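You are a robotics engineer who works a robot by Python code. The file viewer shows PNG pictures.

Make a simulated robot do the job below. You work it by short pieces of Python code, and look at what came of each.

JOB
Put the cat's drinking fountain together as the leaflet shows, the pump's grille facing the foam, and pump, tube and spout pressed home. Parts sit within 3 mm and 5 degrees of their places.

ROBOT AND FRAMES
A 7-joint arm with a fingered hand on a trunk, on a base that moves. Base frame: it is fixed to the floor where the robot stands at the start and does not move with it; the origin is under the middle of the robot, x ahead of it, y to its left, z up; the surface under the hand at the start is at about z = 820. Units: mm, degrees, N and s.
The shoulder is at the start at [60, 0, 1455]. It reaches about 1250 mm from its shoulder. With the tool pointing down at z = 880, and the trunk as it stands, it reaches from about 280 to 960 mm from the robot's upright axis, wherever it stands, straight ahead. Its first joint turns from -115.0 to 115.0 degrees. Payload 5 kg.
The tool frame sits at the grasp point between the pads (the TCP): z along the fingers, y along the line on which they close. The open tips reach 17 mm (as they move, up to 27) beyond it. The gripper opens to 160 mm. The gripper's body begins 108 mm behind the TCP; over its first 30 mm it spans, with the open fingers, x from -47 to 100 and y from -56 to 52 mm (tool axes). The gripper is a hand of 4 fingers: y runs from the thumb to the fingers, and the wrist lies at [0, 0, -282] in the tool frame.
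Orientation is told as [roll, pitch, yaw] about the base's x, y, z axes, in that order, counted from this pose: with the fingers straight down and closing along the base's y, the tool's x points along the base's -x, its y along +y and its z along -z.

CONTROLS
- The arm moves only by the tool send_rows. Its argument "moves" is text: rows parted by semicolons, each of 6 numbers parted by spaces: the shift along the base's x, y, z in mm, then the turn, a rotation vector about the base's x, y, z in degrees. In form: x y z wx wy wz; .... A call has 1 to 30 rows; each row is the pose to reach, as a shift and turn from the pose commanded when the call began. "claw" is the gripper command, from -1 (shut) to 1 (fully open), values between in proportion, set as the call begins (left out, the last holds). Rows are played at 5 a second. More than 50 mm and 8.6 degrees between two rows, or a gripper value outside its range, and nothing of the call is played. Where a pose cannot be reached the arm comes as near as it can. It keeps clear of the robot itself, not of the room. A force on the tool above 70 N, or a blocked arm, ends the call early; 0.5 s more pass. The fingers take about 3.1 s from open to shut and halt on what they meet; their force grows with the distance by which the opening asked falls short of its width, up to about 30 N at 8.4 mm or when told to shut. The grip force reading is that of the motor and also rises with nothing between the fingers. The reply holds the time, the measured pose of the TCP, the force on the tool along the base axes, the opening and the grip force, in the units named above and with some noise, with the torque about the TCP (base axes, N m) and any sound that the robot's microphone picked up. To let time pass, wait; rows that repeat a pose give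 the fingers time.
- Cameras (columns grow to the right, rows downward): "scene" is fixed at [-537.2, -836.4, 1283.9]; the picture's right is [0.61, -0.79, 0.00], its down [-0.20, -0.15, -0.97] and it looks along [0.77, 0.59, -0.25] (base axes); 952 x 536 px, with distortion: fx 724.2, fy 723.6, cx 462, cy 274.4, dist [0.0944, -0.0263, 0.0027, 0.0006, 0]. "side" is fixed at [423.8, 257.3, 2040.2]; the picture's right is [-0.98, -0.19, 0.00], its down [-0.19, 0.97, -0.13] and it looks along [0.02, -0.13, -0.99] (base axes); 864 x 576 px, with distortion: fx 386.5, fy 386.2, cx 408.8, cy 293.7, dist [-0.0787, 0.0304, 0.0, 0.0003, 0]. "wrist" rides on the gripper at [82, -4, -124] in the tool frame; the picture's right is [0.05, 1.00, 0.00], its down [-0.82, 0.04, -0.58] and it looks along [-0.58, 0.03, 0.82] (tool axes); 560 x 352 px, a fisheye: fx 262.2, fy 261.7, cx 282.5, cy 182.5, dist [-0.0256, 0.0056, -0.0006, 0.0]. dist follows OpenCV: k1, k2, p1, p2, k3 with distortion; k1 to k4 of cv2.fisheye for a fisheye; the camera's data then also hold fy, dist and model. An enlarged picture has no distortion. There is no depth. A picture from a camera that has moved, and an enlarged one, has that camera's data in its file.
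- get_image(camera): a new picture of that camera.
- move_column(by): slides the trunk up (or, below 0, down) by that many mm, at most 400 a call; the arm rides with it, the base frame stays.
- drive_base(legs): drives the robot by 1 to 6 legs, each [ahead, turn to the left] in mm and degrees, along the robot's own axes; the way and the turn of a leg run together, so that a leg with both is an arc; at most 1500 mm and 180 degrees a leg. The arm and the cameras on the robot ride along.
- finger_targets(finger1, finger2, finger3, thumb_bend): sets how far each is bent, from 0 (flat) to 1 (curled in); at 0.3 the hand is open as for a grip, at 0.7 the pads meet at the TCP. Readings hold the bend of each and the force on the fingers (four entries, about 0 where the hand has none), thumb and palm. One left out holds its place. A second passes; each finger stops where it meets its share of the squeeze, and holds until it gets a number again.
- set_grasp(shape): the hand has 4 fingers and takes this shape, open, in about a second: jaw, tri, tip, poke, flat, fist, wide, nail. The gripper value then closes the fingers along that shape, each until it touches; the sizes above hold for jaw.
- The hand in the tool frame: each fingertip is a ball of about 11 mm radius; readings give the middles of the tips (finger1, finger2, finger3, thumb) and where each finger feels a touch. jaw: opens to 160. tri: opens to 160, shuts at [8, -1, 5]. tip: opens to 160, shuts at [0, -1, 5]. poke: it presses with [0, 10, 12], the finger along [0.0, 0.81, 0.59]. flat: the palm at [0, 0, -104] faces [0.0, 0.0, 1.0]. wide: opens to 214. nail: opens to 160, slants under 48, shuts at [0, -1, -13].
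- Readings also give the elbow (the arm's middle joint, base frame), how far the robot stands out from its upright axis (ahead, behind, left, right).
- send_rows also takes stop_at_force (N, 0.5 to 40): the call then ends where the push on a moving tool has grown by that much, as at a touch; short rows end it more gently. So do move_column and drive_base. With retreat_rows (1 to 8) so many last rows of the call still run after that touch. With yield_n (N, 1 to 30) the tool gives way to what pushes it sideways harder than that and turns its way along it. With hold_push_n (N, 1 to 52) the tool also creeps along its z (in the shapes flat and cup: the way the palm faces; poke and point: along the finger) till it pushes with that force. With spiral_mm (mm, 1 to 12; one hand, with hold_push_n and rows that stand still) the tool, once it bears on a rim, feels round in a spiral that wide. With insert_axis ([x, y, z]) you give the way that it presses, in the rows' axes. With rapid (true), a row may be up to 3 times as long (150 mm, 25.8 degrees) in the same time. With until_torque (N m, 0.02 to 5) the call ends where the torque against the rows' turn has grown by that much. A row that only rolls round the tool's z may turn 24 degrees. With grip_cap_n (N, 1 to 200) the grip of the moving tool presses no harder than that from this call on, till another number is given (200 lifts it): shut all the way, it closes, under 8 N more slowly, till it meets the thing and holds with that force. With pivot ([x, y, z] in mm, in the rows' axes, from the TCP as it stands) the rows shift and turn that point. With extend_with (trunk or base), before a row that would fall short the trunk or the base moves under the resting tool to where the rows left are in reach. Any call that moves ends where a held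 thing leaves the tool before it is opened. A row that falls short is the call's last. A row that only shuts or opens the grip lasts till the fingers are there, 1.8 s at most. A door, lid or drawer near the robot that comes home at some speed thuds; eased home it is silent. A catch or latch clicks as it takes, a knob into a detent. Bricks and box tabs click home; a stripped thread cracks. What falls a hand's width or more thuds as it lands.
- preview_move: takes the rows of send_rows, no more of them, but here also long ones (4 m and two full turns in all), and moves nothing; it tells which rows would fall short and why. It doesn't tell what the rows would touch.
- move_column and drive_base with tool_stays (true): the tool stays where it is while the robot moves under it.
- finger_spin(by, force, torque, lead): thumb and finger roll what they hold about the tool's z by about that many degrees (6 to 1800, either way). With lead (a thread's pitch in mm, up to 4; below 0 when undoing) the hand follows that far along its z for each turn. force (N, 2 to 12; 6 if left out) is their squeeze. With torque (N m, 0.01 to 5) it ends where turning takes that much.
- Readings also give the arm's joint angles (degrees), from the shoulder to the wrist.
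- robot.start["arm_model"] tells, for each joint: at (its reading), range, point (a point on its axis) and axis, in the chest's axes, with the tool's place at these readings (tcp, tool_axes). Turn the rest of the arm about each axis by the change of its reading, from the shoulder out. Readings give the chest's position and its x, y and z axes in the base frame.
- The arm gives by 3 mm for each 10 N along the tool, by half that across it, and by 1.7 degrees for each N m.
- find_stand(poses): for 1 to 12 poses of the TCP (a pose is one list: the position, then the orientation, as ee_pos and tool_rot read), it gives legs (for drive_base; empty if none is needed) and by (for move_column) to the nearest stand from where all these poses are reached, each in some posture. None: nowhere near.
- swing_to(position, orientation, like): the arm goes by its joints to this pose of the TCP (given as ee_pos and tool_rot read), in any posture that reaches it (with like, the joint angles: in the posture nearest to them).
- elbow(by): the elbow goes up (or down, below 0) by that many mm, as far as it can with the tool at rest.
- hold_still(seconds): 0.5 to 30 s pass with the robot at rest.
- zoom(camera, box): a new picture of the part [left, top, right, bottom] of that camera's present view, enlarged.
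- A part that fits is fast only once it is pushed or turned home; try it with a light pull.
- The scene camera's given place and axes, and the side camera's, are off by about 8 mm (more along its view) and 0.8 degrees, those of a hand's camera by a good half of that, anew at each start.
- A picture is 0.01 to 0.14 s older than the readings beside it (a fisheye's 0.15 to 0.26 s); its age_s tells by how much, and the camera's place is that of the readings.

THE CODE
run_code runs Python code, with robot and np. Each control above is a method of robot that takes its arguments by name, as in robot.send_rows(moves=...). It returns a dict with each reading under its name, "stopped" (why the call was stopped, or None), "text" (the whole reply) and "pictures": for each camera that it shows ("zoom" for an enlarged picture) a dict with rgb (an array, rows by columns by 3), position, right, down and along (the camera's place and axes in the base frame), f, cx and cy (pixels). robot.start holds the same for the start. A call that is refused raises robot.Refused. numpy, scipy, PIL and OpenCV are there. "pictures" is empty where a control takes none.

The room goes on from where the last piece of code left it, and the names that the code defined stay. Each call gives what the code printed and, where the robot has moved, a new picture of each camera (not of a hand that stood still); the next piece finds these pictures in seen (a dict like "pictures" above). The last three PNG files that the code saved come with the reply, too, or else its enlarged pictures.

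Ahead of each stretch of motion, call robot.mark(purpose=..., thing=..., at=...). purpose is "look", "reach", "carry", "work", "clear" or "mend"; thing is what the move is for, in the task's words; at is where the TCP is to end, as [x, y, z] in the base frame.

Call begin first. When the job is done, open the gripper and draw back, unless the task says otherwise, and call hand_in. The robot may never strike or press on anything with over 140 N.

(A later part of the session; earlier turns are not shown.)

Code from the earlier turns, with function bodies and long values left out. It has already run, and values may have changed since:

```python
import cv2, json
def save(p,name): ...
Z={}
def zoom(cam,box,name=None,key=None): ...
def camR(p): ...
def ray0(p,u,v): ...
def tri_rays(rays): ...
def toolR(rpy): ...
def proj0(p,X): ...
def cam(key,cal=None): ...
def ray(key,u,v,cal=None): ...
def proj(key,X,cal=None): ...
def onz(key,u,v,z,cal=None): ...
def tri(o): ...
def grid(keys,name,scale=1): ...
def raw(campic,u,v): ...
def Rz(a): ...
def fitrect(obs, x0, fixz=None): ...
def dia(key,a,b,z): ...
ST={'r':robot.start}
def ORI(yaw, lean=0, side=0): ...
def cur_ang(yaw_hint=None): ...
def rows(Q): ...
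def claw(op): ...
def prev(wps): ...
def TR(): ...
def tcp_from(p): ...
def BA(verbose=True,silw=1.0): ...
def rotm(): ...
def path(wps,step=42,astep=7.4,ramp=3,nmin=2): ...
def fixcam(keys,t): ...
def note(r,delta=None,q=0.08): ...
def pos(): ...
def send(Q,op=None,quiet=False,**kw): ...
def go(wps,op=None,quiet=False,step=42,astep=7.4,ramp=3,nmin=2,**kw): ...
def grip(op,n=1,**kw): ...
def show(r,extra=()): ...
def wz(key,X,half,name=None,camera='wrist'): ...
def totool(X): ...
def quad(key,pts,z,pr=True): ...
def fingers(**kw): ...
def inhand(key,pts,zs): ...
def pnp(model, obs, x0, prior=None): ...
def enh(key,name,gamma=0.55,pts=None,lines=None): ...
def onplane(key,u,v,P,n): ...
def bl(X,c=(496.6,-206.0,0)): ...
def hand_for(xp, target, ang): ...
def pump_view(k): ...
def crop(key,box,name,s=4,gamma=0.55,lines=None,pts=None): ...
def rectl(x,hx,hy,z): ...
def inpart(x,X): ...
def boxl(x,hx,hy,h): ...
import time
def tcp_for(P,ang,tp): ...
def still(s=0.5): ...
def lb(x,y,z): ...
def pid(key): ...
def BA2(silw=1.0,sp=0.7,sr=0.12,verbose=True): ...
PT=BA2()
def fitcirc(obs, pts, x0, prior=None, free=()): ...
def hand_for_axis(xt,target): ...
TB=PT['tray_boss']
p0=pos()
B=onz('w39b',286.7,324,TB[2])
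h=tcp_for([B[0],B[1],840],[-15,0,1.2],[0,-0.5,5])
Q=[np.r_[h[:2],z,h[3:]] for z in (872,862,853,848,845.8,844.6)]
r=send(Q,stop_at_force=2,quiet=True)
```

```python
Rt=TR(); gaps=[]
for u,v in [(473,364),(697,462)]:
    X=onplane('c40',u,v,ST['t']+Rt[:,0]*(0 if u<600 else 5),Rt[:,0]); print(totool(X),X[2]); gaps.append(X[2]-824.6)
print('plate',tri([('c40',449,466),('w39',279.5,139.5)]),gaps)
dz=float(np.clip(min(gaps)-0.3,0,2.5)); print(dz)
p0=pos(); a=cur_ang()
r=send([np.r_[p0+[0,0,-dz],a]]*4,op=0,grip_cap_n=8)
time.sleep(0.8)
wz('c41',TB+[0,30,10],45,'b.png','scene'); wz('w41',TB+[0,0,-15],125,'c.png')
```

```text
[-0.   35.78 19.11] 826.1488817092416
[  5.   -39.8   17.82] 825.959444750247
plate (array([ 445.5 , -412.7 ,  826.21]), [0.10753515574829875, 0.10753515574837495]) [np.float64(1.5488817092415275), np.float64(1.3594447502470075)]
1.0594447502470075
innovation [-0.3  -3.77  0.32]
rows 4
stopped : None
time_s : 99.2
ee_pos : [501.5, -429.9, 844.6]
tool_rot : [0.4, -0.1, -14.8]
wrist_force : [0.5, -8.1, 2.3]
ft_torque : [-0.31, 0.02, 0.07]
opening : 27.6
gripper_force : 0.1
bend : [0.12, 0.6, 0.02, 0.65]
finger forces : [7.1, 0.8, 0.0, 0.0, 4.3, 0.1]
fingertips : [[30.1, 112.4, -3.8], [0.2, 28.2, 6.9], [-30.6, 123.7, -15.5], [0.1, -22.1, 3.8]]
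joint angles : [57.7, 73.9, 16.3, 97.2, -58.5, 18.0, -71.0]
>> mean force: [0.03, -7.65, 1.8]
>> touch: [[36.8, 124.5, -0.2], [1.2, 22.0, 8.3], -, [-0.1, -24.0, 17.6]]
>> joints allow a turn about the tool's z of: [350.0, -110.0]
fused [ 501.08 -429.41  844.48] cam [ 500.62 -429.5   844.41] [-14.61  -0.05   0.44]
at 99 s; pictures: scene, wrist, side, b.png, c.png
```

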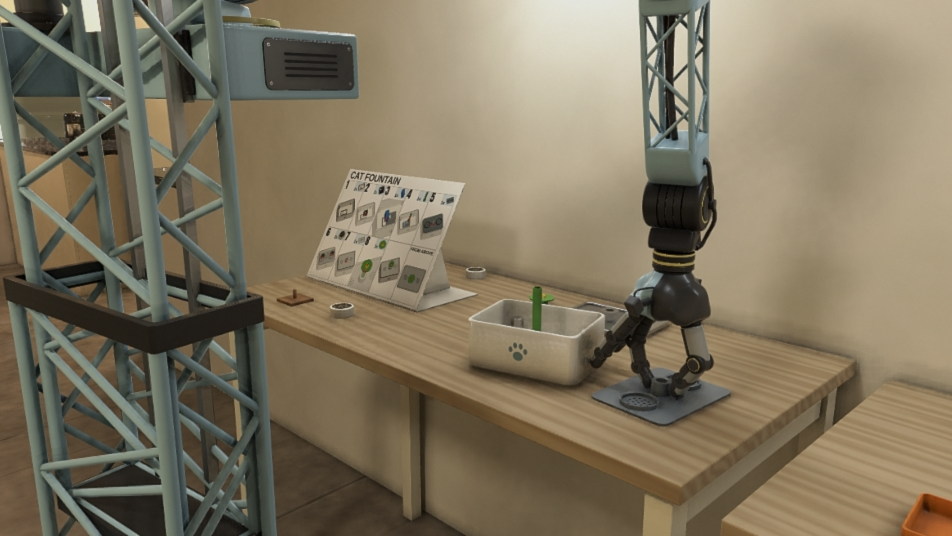

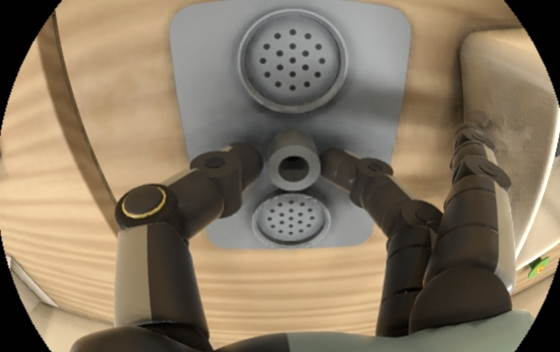

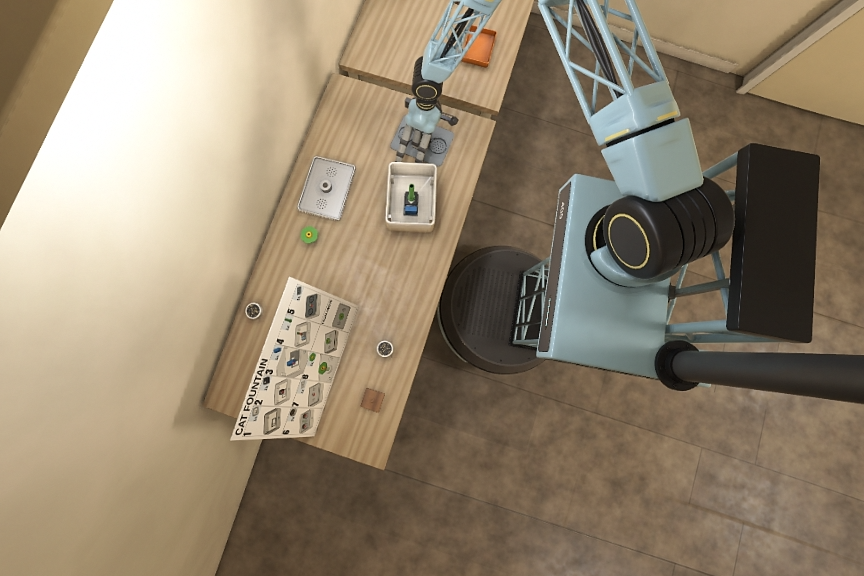

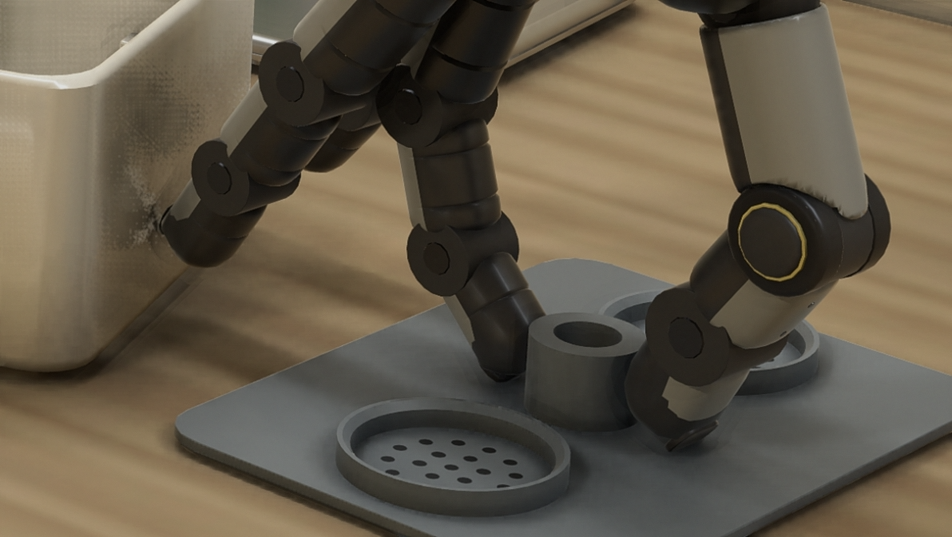

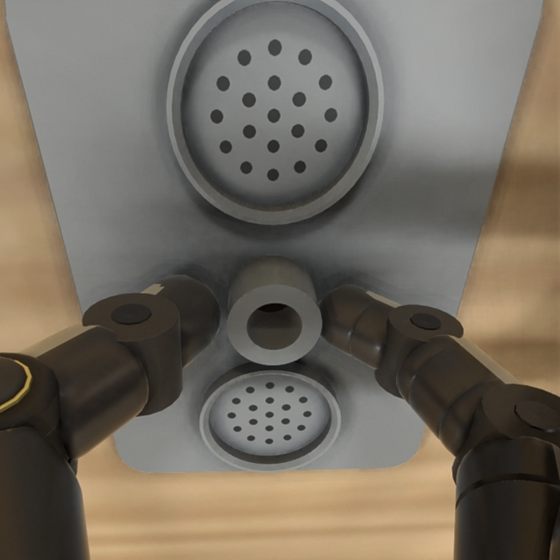

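```python
robot.mark(purpose='mend',thing='tray',at=[501.3,-425,845.5])
r=robot.send_rows(moves='; '.join(['0 0 1.6 0 0 0']*8)); ST['cmd']=np.array([501.35,-424.72,843.5]); note(r,np.array([0,0,1.6])); show(r)
time.sleep(0.8)
wz('c42',TB+[0,30,10],45,'b.png','scene'); wz('w42',TB+[0,0,-15],125,'c.png')
```

```text
stopped : None
time_s : 101.2
ee_pos : [502.2, -425.5, 844.1]
tool_rot : [0.9, 0.1, -14.9]
wrist_force : [-0.2, 1.5, -0.3]
ft_torque : [-0.01, -0.03, 0.01]
opening : 26.2
gripper_force : 3.9
bend : [0.18, 0.61, 0.18, 0.65]
finger forces : [0.0, 3.6, 0.0, 0.0, 4.8, 0.0]
fingertips : [[30.4, 105.5, -2.0], [0.4, 28.6, 5.5], [-30.3, 107.2, -1.2], [0.3, -21.2, 3.4]]
joint angles : [58.1, 74.1, 16.8, 97.4, -58.2, 18.4, -71.5]
>> mean force: [0.23, -0.41, -0.22]
>> touch: [-, [2.0, 19.3, 5.8], -, [0.4, -12.8, 7.0]]
>> joints allow a turn about the tool's z of: [350.0, -110.0]
fused [ 501.62 -425.41  844.55] cam [ 501.51 -426.51  844.06] [-14.72   0.15   0.88]
at 101 s; pictures: scene, wrist, side, b.png, c.png
```

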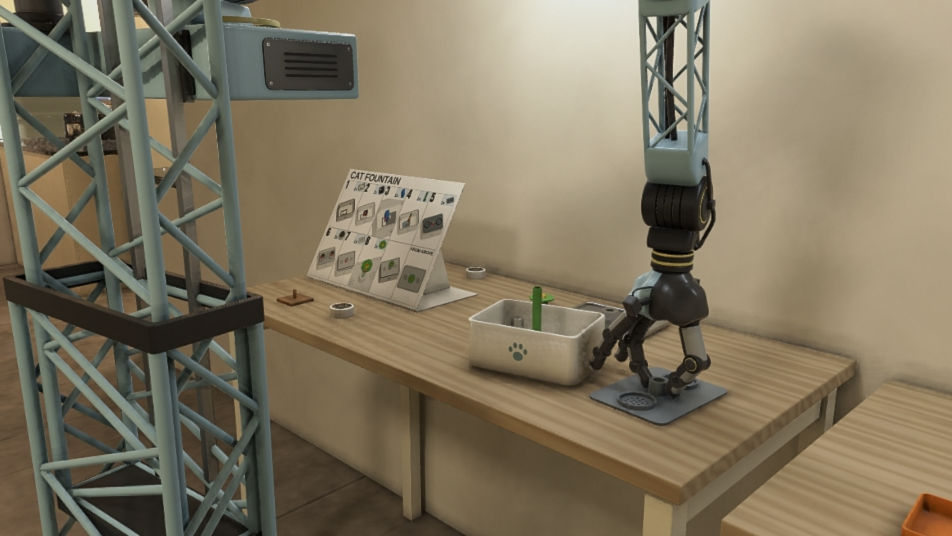

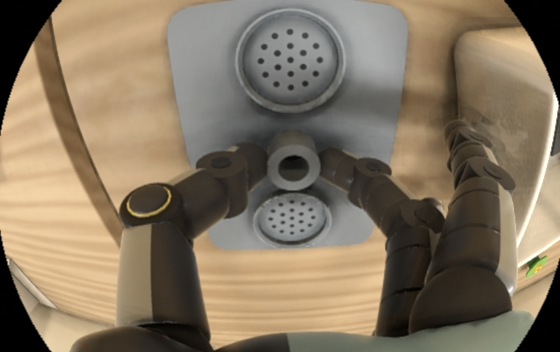

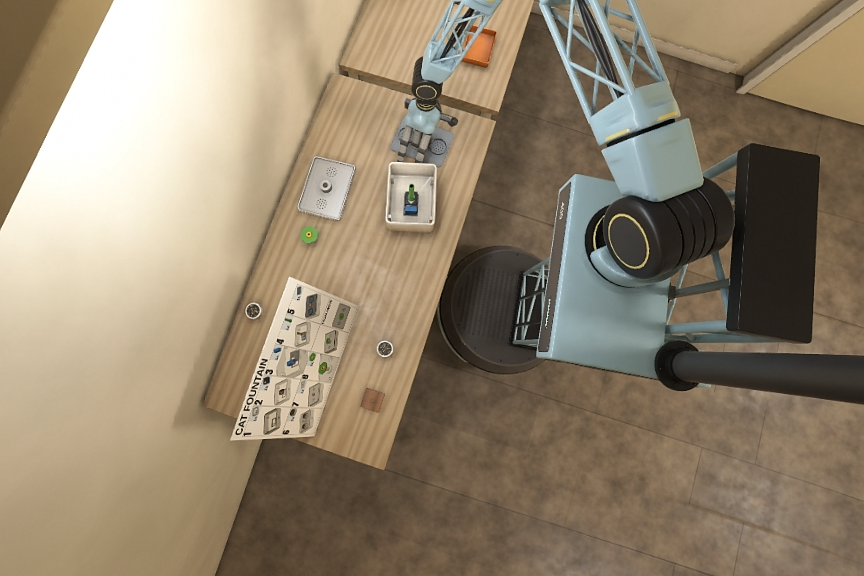

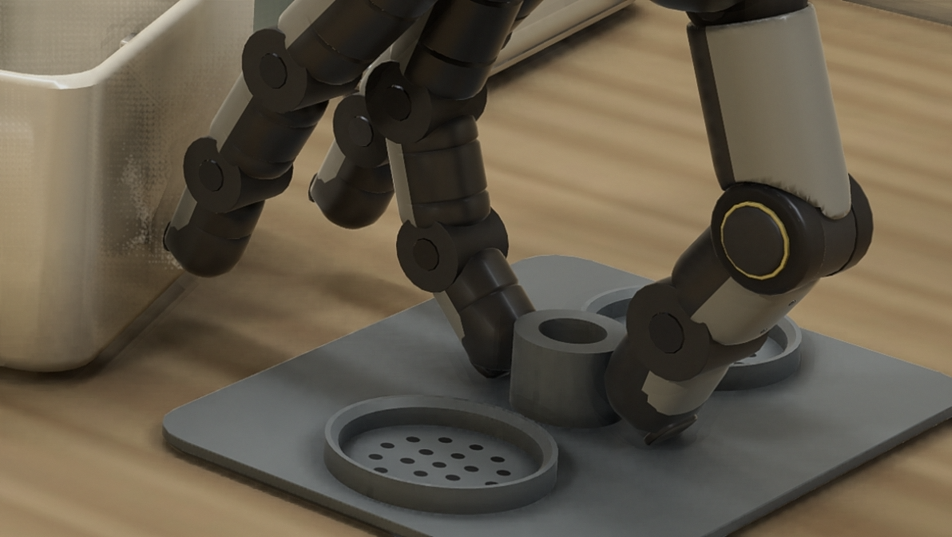

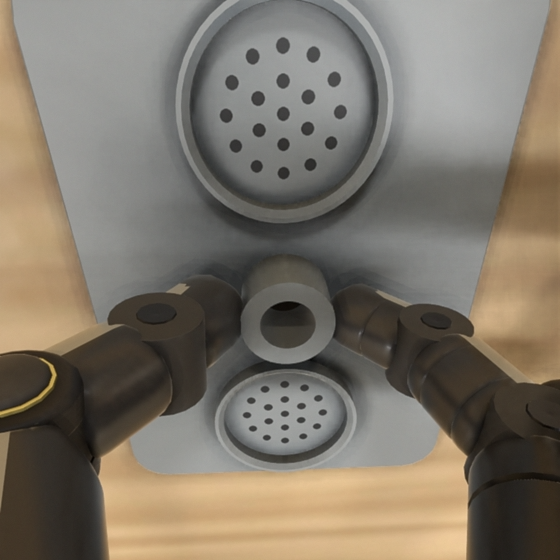

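```python
TM={'B':np.array([0,0,25.4]),'n':np.array([-57.0,0,5.0]),'f':np.array([57.0,0,5.0])}
robot.mark(purpose='carry',thing='tray',at=[497,-199,899])
p0=pos(); a=cur_ang()
r=send([np.r_[p0+[0,-dz*0.15,dz],a] for dz in (0,0,2,6,12,18,22)])
time.sleep(0.8)
wz('c43',ST['t']+[0,0,-10],60,'b.png','scene'); wz('w43',ST['t']+[0,0,-15],125,'c.png'); wz('s43',(497,-199,900),42,'a.png','side')
```

```text
rows 7
stopped : None
time_s : 103.1
ee_pos : [502.6, -428.5, 866.4]
tool_rot : [0.9, 0.1, -14.9]
wrist_force : [-0.3, 0.1, -1.5]
ft_torque : [-0.02, -0.01, -0.03]
opening : 26.2
gripper_force : 8.1
bend : [0.25, 0.62, 0.26, 0.65]
finger forces : [0.0, 6.7, 0.0, 0.0, 7.0, 0.1]
fingertips : [[29.8, 97.2, 3.3], [0.3, 26.7, 5.6], [-29.7, 97.1, 3.0], [0.3, -21.2, 3.4]]
joint angles : [59.2, 71.9, 18.0, 98.7, -57.4, 19.6, -72.6]
>> touch: [-, [2.0, 19.3, 6.8], -, [0.3, -10.9, 5.2]]
>> joints allow a turn about the tool's z of: [350.0, -110.0]
fused [ 501.95 -428.69  866.51] cam [ 502.33 -428.8   866.5 ] [-14.73   0.2    0.93]
at 103 s; pictures: scene, wrist, side, b.png, c.png, a.png
```

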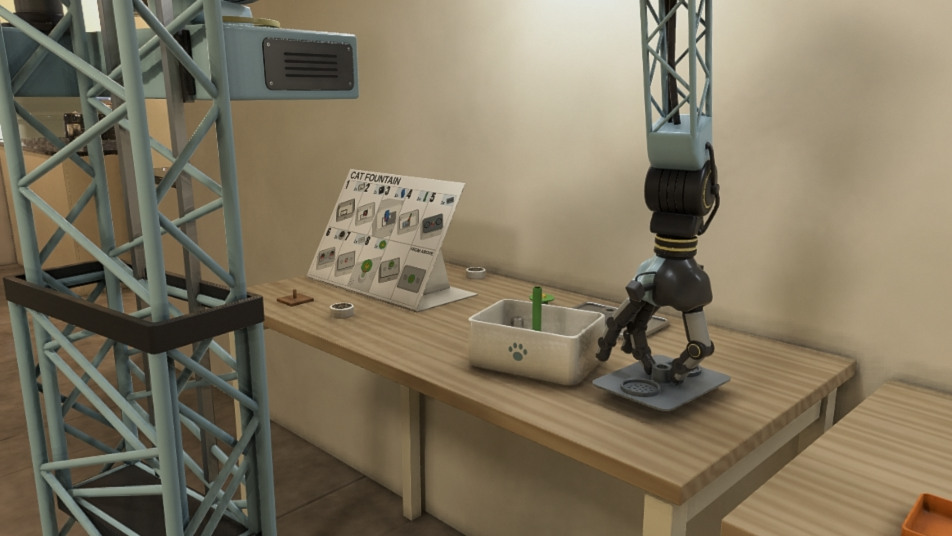

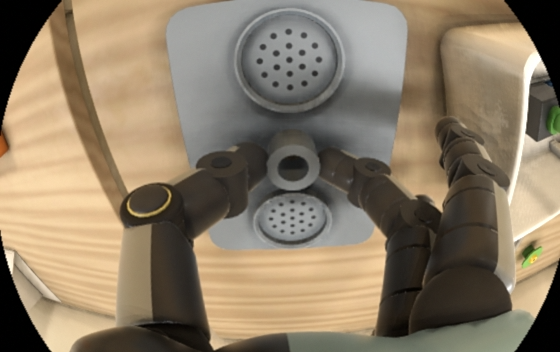

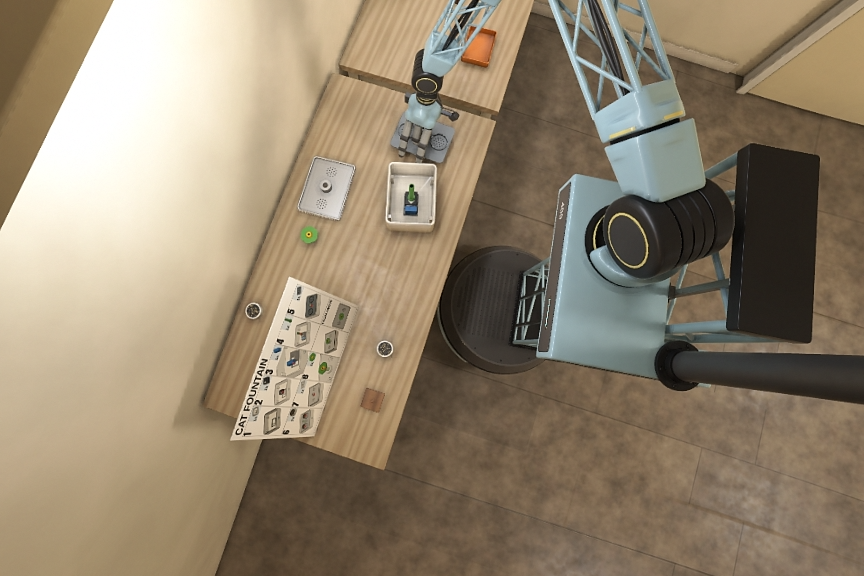

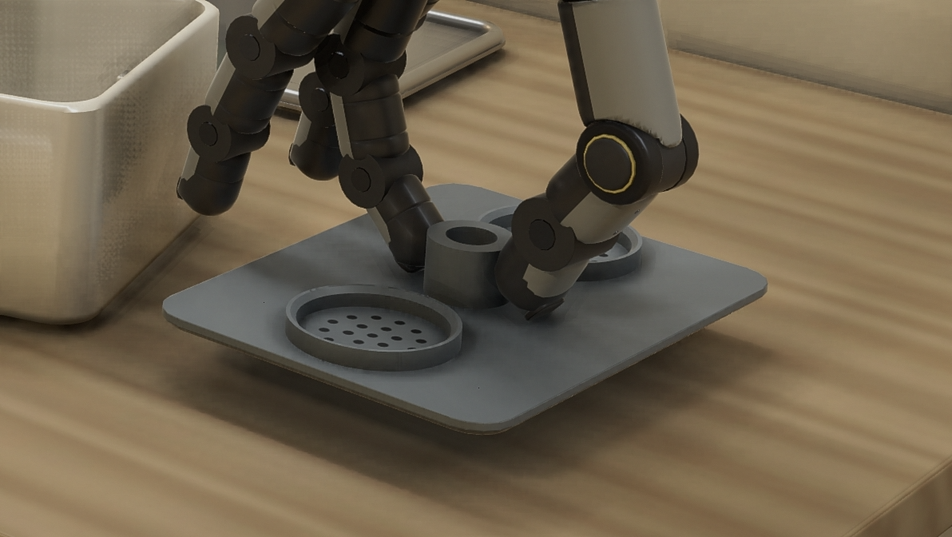

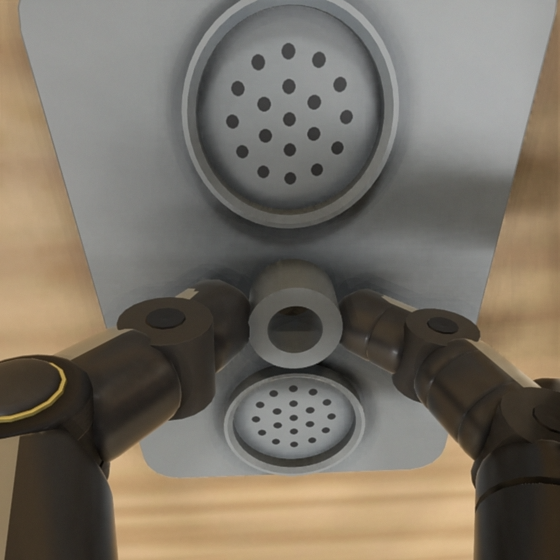

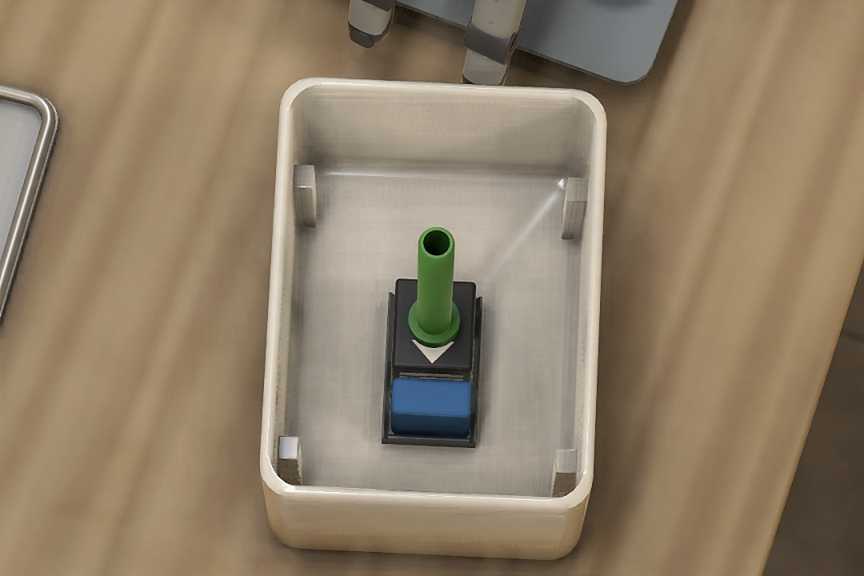

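```python
a39=onz('s39',438.5,235.5,958.8); a43=onz('s43',436,242,958.8); print('tube top',a39,a43,a43-a39)
def edgefit(key,segs,z,x0,w=6):
    # subpixel edge points near the given segments (strongest gradient across), as rectangle observations
    g=cv2.GaussianBlur(Z[key]['rgb'].astype(np.float32).mean(2),(0,0),0.8); out=[]
    from scipy.ndimage import map_coordinates
    for (u0,v0,u1,v1,sd,sg) in segs:
        t=np.array([u1-u0,v1-v0],float); t/=np.linalg.norm(t); n=np.array([-t[1],t[0]])
        for s_ in np.linspace(0,1,12):
            c=np.array([u0,v0])*(1-s_)+np.array([u1,v1])*s_; k=np.arange(-w,w+0.01,0.1)
            pr=np.mean([map_coordinates(g,[(c[1]+t[1]*j+n[1]*k),(c[0]+t[0]*j+n[0]*k)],order=3) for j in (-2,0,2)],0); d=np.abs(np.gradient(pr)); i=d.argmax()
            out.append((key,*(c+n*k[i]),sd))
    x,e=fitrect(out,x0,fixz=z); return x,np.std(e)
for key,segs in (('s39',[(280,120,263,440,'+x',1),(608,125,597,455,'-x',1),(320,72,470,78,'-y',1),(300,500,560,510,'+y',1)]),('s43',[(278,125,260,445,'+x',1),(606,130,594,460,'-x',1),(320,78,455,83,'-y',1),(300,505,560,515,'+y',1)])):
    print(key,edgefit(key,segs,905,[497,-205,905,8.3,75,101],w=4))
for key,pts in (('s39',[(305,160),(578,172),(568,444),(291,432)]),('s43',[(303,165),(576,178),(566,449),(289,436)])): quad(key,pts,875)
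# tray model from the view on the table, then its pose in the hand
ft={'n':((279.5,139.5),826),'f':((284,439.5),826),'n1':((278.5,77),826),'n2':((226,141),826),'n3':((332,139),826),'f1':((284,468),826),'f2':((246,441),826),'f3':((321,439),826)}
Wt={k:onz('w39',*uv,z) for k,(uv,z) in ft.items()}; Wt['B']=onz('w39b',286.7,324,846.4); ty=np.degrees(np.arctan2(*(Wt['f']-Wt['n'])[1::-1]))
TM={k:(v-np.r_[Wt['B'][:2],821])@Rz(ty) for k,v in Wt.items()}; print(ty,TM)
o43=[('w43',k,*v) for k,v in {'n':(289.5,119),'f':(293.5,418),'n1':(288,51),'n2':(232,122),'n3':(346.5,117),'f1':(294,445),'f2':(256,419),'f3':(331,416),'B':(296,329)}.items()]+[('c43','B',471,236),('c43','n',371,333)]
xr,e=pnp(TM,o43,[502,-425,843,-11,0,0]); print(xr,e,totool(xr[:3]))
```

```text
tube top [ 497.7  -205.69  958.8 ] [ 497.62 -199.54  958.8 ] [-0.07  6.15  0.  ]
s39 (array([ 497.56, -204.71,  905.  ,    8.3 ,   74.94,  100.78]), np.float64(0.30756732932348313))
s43 (array([ 497.51, -198.88,  905.  ,    8.13,   74.94,  100.43]), np.float64(0.16566473802058293))
s39 [ 498.74 -210.21  875.  ] [128.0, 132.3, 128.0, 132.4] [-171.7, 98.3, 8.3, -81.7]
s43 [ 498.57 -204.35  875.  ] [128.0, 131.8, 128.0, 131.9] [-171.9, 98.3, 8.1, -81.7]
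-12.065648819497317 {'n': array([-56.91,   0.09,   5.  ]), 'f': array([56.65,  0.09,  5.  ]), 'n1': array([-72.68,   0.07,   5.  ]), 'n2': array([-56.73, -16.04,   5.  ]), 'n3': array([-56.82,  16.02,   5.  ]), 'f1': array([72.52, -0.1 ,  5.  ]), 'f2': array([ 56.75, -16.12,   5.  ]), 'f3': array([57.07, 15.96,  5.  ]), 'B': array([ 0. ,  0. , 25.4])}
[ 501.65 -423.87  843.57  -10.13    0.42   -0.25] 0.1537235289999582 [ 1.44  4.21 23.02]
at 103 s; pictures: none, as the robot has not moved
```

```python
TUBE=np.array([497.65,-199.45]); BY=8.15
h=hand_for(xr,[*TUBE,978],[BY-90,0,0]); print(h)
r=go([(502,-428,925,-17,0.2,0.9),(500,-390,1000,-35,0,1),(h[0]+2,-260,1018,-75,h[4],h[5]),h],step=30,astep=5.5,ramp=3)
time.sleep(0.8)
wz('c44',ST['t']+[0,0,-45],62,'b.png','scene'); wz('w44',ST['t']+[0,0,-15],125,'c.png'); wz('s44',(497,-199,940),45,'a.png','side')
```

```text
[ 493.05 -201.1  1000.93  -86.45   -0.19    1.22]
rows 18
stopped : None
time_s : 107.3
ee_pos : [491.2, -200.4, 1001.3]
tool_rot : [1.1, -0.2, -86.7]
wrist_force : [0.8, 0.5, -1.6]
ft_torque : [-0.01, 0.02, 0.03]
opening : 26.3
gripper_force : 8.1
bend : [0.27, 0.62, 0.26, 0.65]
finger forces : [0.0, 6.5, 0.0, 0.0, 7.0, 0.0]
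fingertips : [[29.0, 94.7, 4.5], [0.3, 26.7, 5.6], [-29.9, 95.6, 5.1], [0.2, -21.4, 2.8]]
joint angles : [25.7, 50.3, 0.8, 127.8, -20.5, 0.9, -8.1]
>> touch: [-, [0.3, 19.2, 6.2], -, [-0.4, -10.9, 5.3]]
>> joints allow a turn about the tool's z of: [360.0, -300.0]
fused [ 492.26 -200.61 1001.17] cam [ 491.77 -199.84 1001.51] [-86.44  -0.14   1.14]
at 107 s; pictures: scene, wrist, side, b.png, c.png, a.png
```

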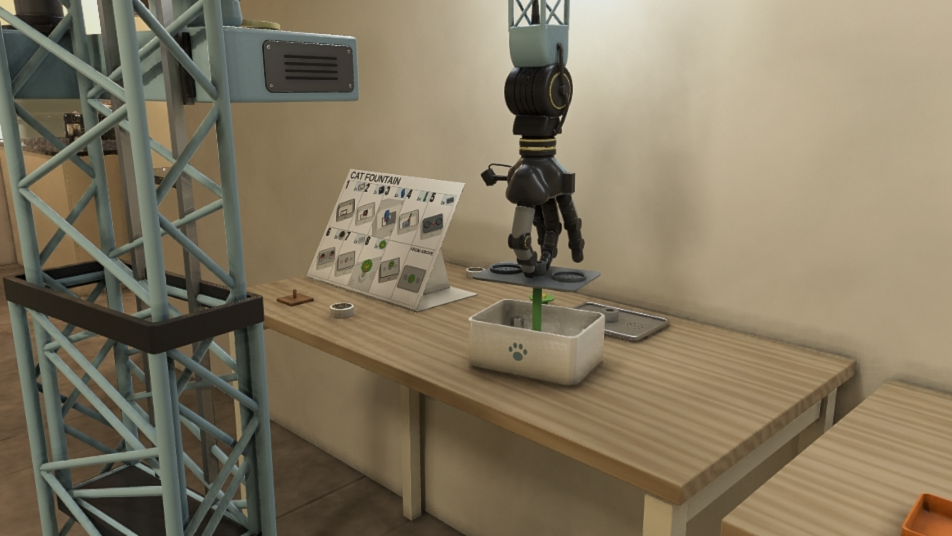

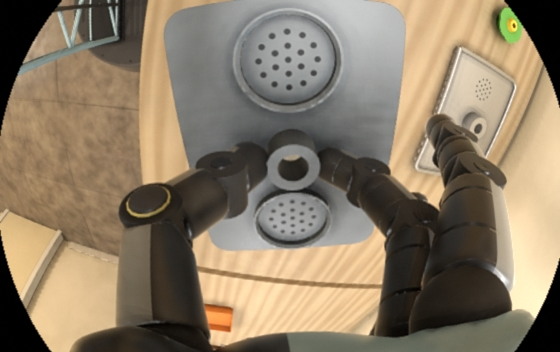

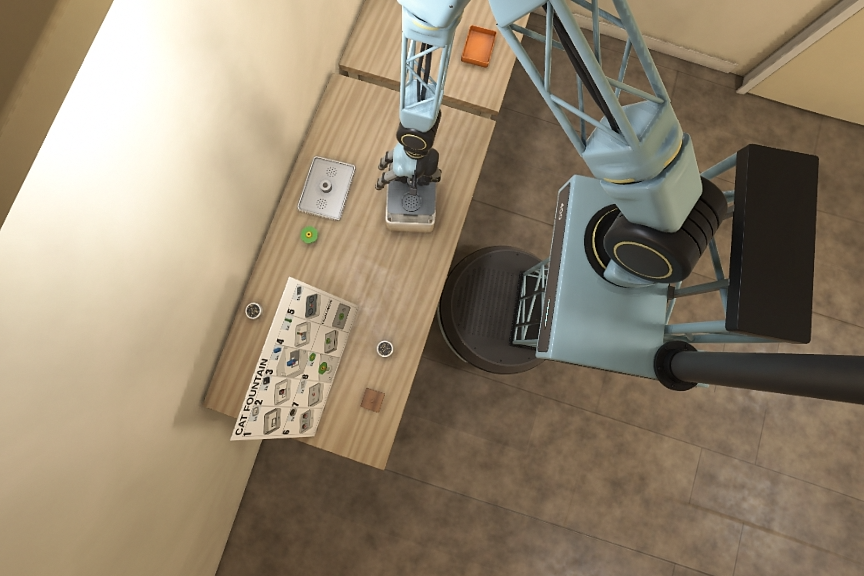

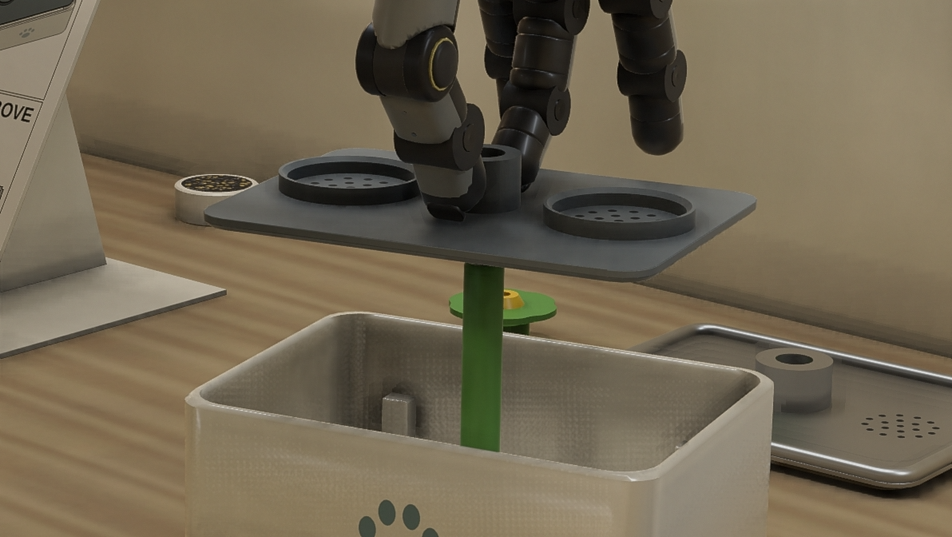

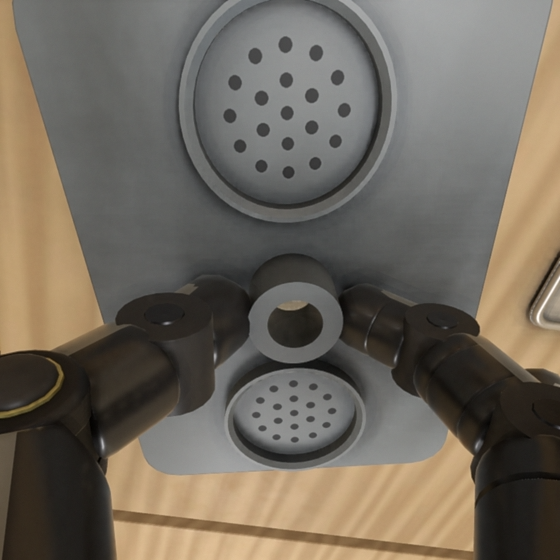

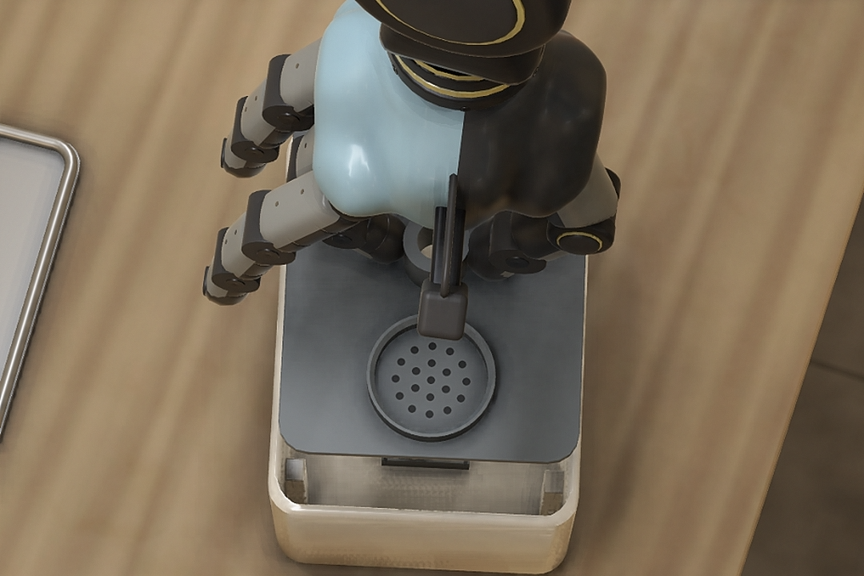

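```python
o44=[('w44',k,*v) for k,v in {'n':(287,113),'f':(294.5,413),'n1':(285,45),'n2':(230,116),'n3':(344,110),'f1':(295,440),'f2':(256.5,415),'f3':(332,411),'B':(296,323)}.items()]
xw,e=pnp(TM,o44,[497,-199,978,-82,0,0]); print('wrist',xw,e)
of=[('s44','n',431,380),('s44','n1',429.5,414),('s44','n2',466.5,381.5),('s44','n3',395.5,378.5),('c44','f',617,215),('c44','n',350,182),('c44','B',485,151)]
xa,e=pnp(TM,of,xw,prior=lambda x:[(x[4]-xw[4])*2,(x[5]-xw[5])*2]); print('fixed',xa,e)
xr,e=pnp(TM,o44+of,xw); print('all',xr,e)
print(edgefit('s44',[(283,300,280,425,'+x',1),(584,290,580,430,'-x',1),(310,454,550,462,'+y',1)],xr[2]+3.5,[497,-199,981,8.2,68,93],w=4))
r=fingers(finger1=0.0,finger3=0.0)
```

```text
wrist [ 496.65 -199.18  977.29  -81.38   -0.72   -1.03] 0.0764472074129353
fixed [ 496.74 -197.79  978.77  -80.83   -0.53   -1.04] 0.41350199370208096
all [ 496.37 -198.27  978.69  -81.3    -0.37   -1.23] 0.3880784746161632
(array([ 564.4 , -659.42,  982.19,    8.44,   68.18,  559.64]), np.float64(0.37226552473367536))
stopped : None
time_s : 108.2
ee_pos : [491.5, -200.2, 1001.4]
tool_rot : [1.1, -0.2, -86.6]
wrist_force : [0.4, 0.2, -2.0]
ft_torque : [0.02, 0.04, -0.02]
opening : 118.6
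gripper_force : 6.7
bend : [0.15, 0.62, 0.15, 0.65]
finger forces : [0.1, 6.4, 0.0, 0.0, 6.8, 0.0]
fingertips : [[30.5, 108.1, -3.0], [0.3, 26.7, 5.6], [-30.5, 109.0, -2.6], [0.0, -21.4, 4.2]]
joint angles : [25.9, 50.3, 0.9, 127.7, -20.6, 1.0, -8.2]
>> mean force: [-0.09, -0.1, -1.19]
>> touch: [-, [1.2, 18.8, 5.8], -, [0.1, -9.9, 4.2]]
fused [ 492.1  -200.37 1001.29] cam [ 492.12 -199.63 1001.65] [-86.35  -0.1    1.15]
at 108 s; pictures: scene, wrist, side
```

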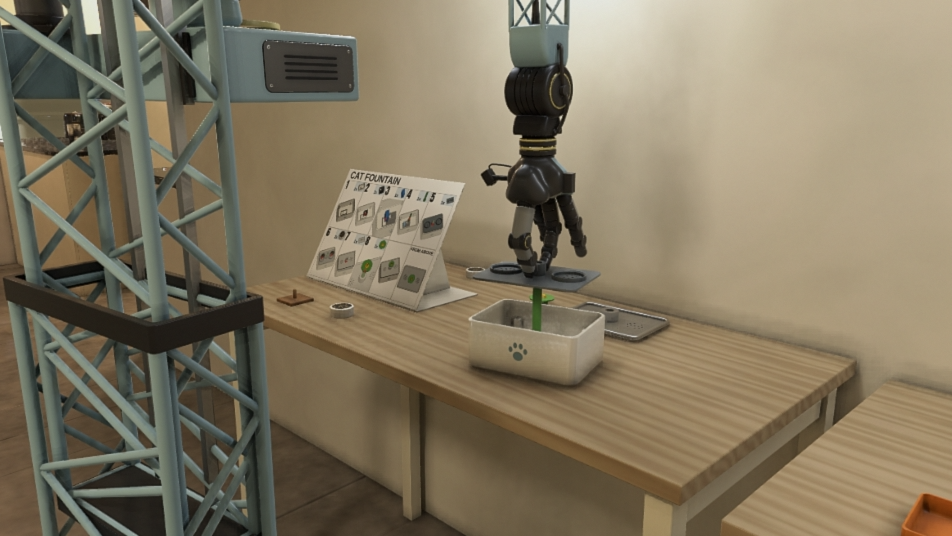

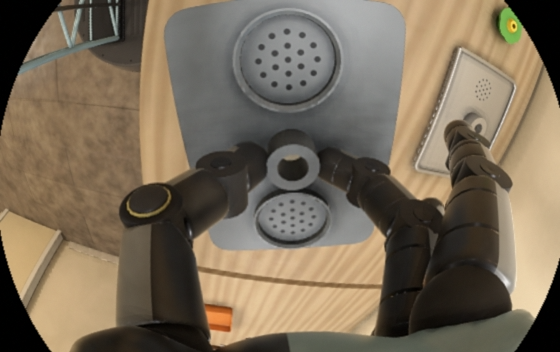

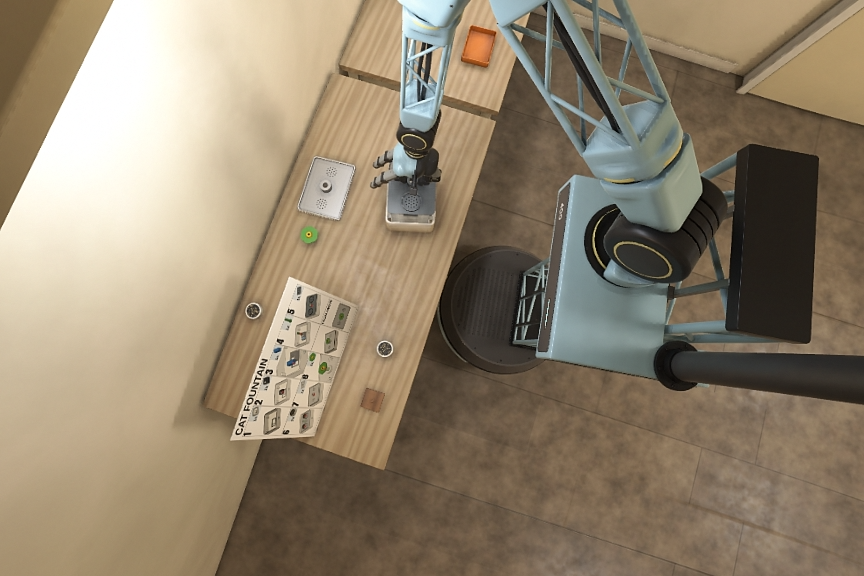

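```python
sh=ST['t']-np.array([492.26,-200.61,1001.17])
xr=np.r_[np.array([496.55,-198.5,978.3])+sh,-81.45,-0.55,-1.1]
h=hand_for(xr,np.r_[TUBE,978.3]+sh,[BY-90,0,0]); print(h)
Q=[np.r_[h[:2],h[2]-(978.3-z),h[3:]] for z in (972,966,962,959,956,952,946,938,928,918,912)]
r=send(Q,stop_at_force=2.5)
time.sleep(0.8)
wz('c45',(497,-199,930),62,'b.png','scene'); wz('w45',ST['t']+[0,0,-15],150,'c.png'); wz('s45',(497,-199,915),45,'a.png','side')
```

```text
[ 492.79 -201.57 1001.19  -86.74    0.54    2.19]
rows 11
stopped : None
time_s : 111.6
ee_pos : [492.0, -201.2, 933.9]
tool_rot : [2.2, 0.3, -86.9]
wrist_force : [0.2, -0.4, -0.5]
ft_torque : [0.0, 0.03, -0.01]
opening : 120.2
gripper_force : 6.4
bend : [0.14, 0.62, 0.13, 0.65]
finger forces : [0.0, 6.5, 0.0, 0.1, 6.8, 0.0]
fingertips : [[30.2, 110.2, -4.9], [0.3, 26.7, 5.6], [-29.8, 111.6, -4.2], [0.0, -21.4, 4.2]]
joint angles : [25.2, 58.8, -0.5, 124.2, -20.2, -5.1, -8.3]
>> touch: [-, [1.3, 18.3, 6.4], -, [-0.3, -10.9, 4.4]]
>> joints allow a turn about the tool's z of: [310.0, -250.0]
fused [ 492.32 -201.45  934.7 ] cam [ 490.9  -201.26  934.84] [-86.99   0.35   2.19]
at 112 s; pictures: scene, wrist, side, b.png, c.png, a.png
```

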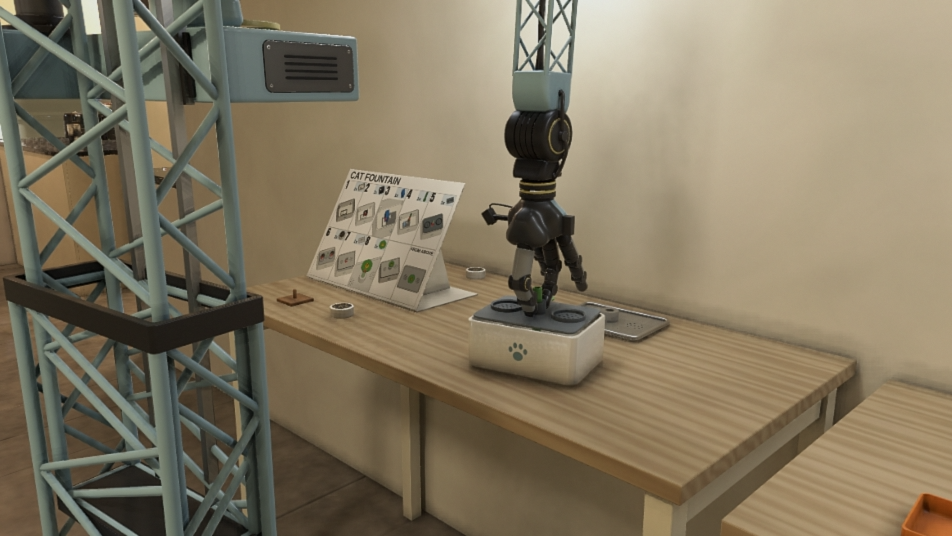

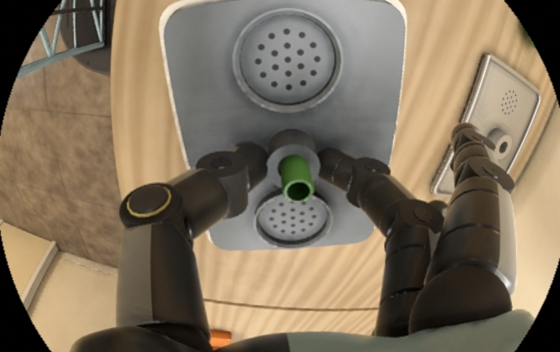

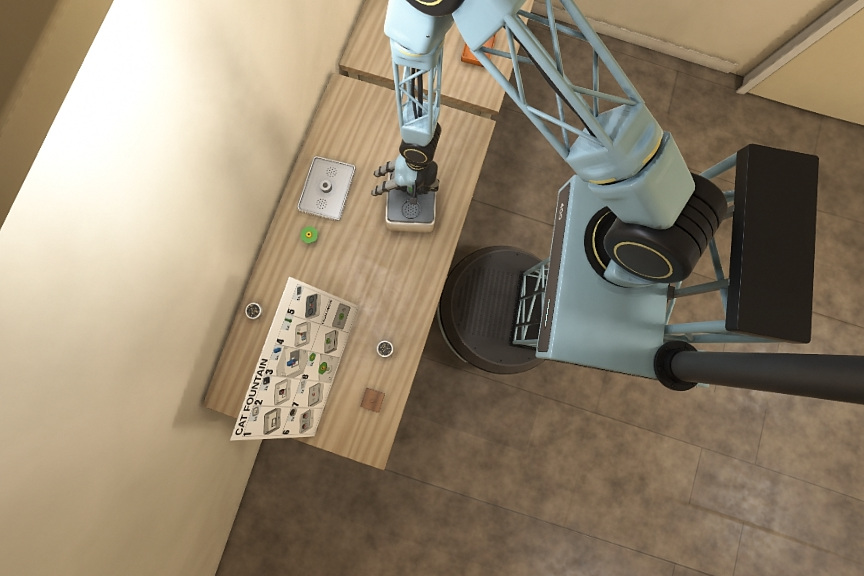

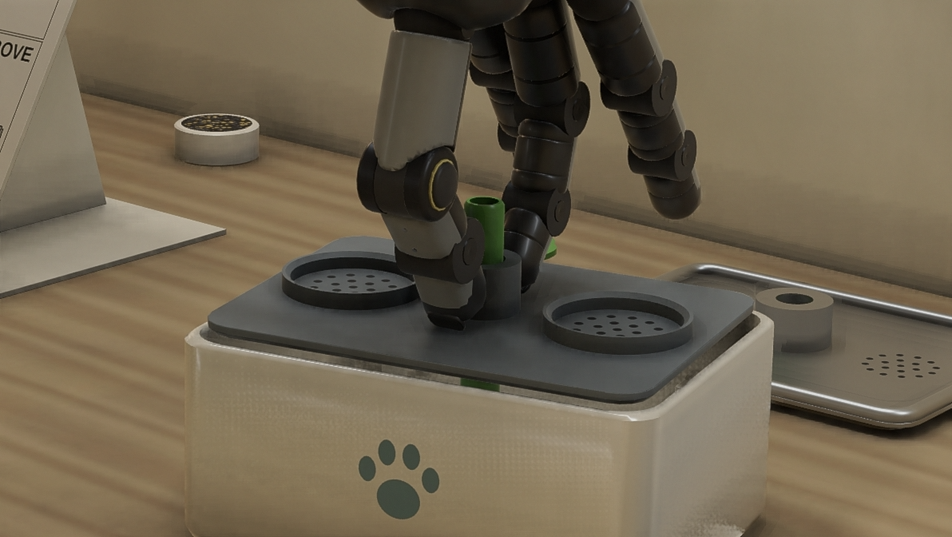

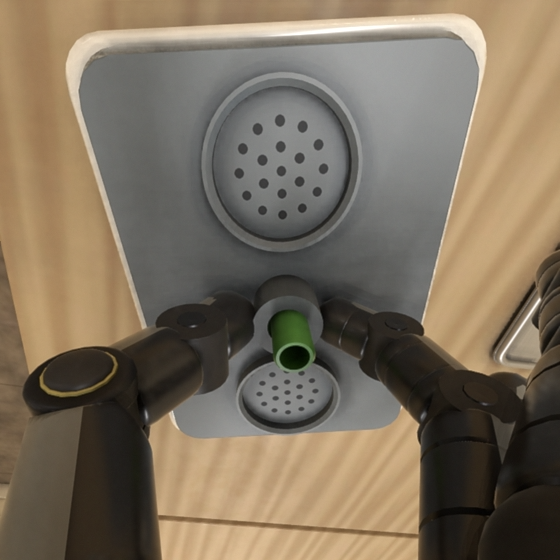

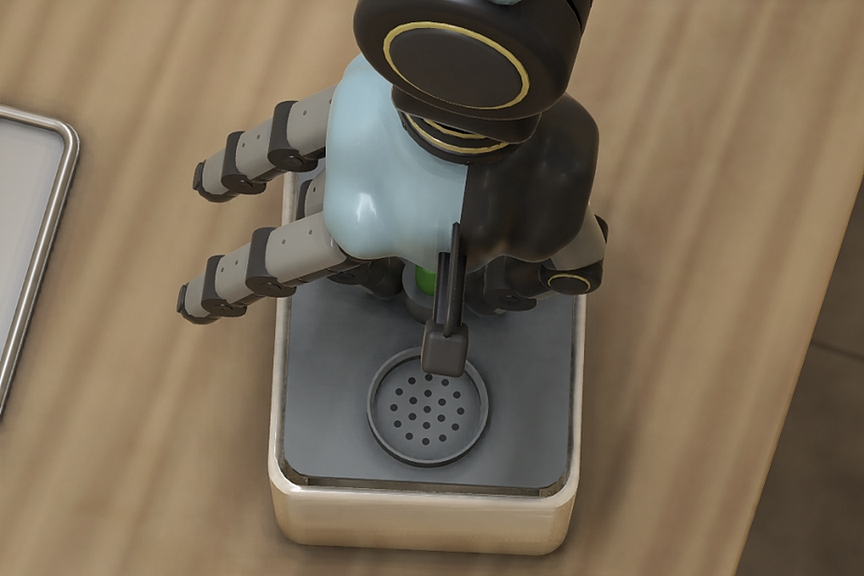

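```python
p0=pos(); a=cur_ang()
Q=[np.r_[p0[:2]+[0.3,0],p0[2]-(912-z),a] for z in (908,904,899,892,885,880,877,875,873,871,869)]
r=send(Q,stop_at_force=3)
time.sleep(0.8)
wz('c46',(497,-199,910),62,'b.png','scene'); wz('w46',ST['t']+[0,0,-15],150,'c.png'); wz('s46',(497,-199,895),45,'a.png','side')
```

```text
rows 11
stopped : stopped in row 10: the force on the tool changed by as much as was asked; the commanded pose now lies on the row's line, as far along as the tool got
time_s : 114.2
ee_pos : [491.9, -202.6, 898.6]
tool_rot : [2.0, 0.2, -87.1]
wrist_force : [1.0, 0.0, 1.5]
ft_torque : [-0.05, 0.13, 0.02]
opening : 127.5
gripper_force : 7.7
bend : [0.08, 0.62, 0.08, 0.66]
finger forces : [0.1, 6.1, 0.0, 0.1, 9.8, 0.0]
fingertips : [[30.2, 117.0, -9.5], [0.3, 26.7, 5.6], [-30.9, 117.0, -7.6], [0.0, -21.4, 4.2]]
joint angles : [24.4, 63.2, -1.3, 121.7, -19.8, -6.9, -8.3]
>> touch: [-, [1.4, 19.1, 5.5], -, [-0.9, -17.1, 9.8]]
>> joints allow a turn about the tool's z of: [310.0, -250.0]
>> stopped in row 10: the force on the tool changed by as much as was asked; the commanded pose now lies on the row's line, as far along as the tool got
fused [ 491.89 -202.48  898.14] cam [ 491.87 -202.35  897.68] [-86.92   0.31   2.04]
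at 114 s; pictures: scene, wrist, side, b.png, c.png, a.png
```

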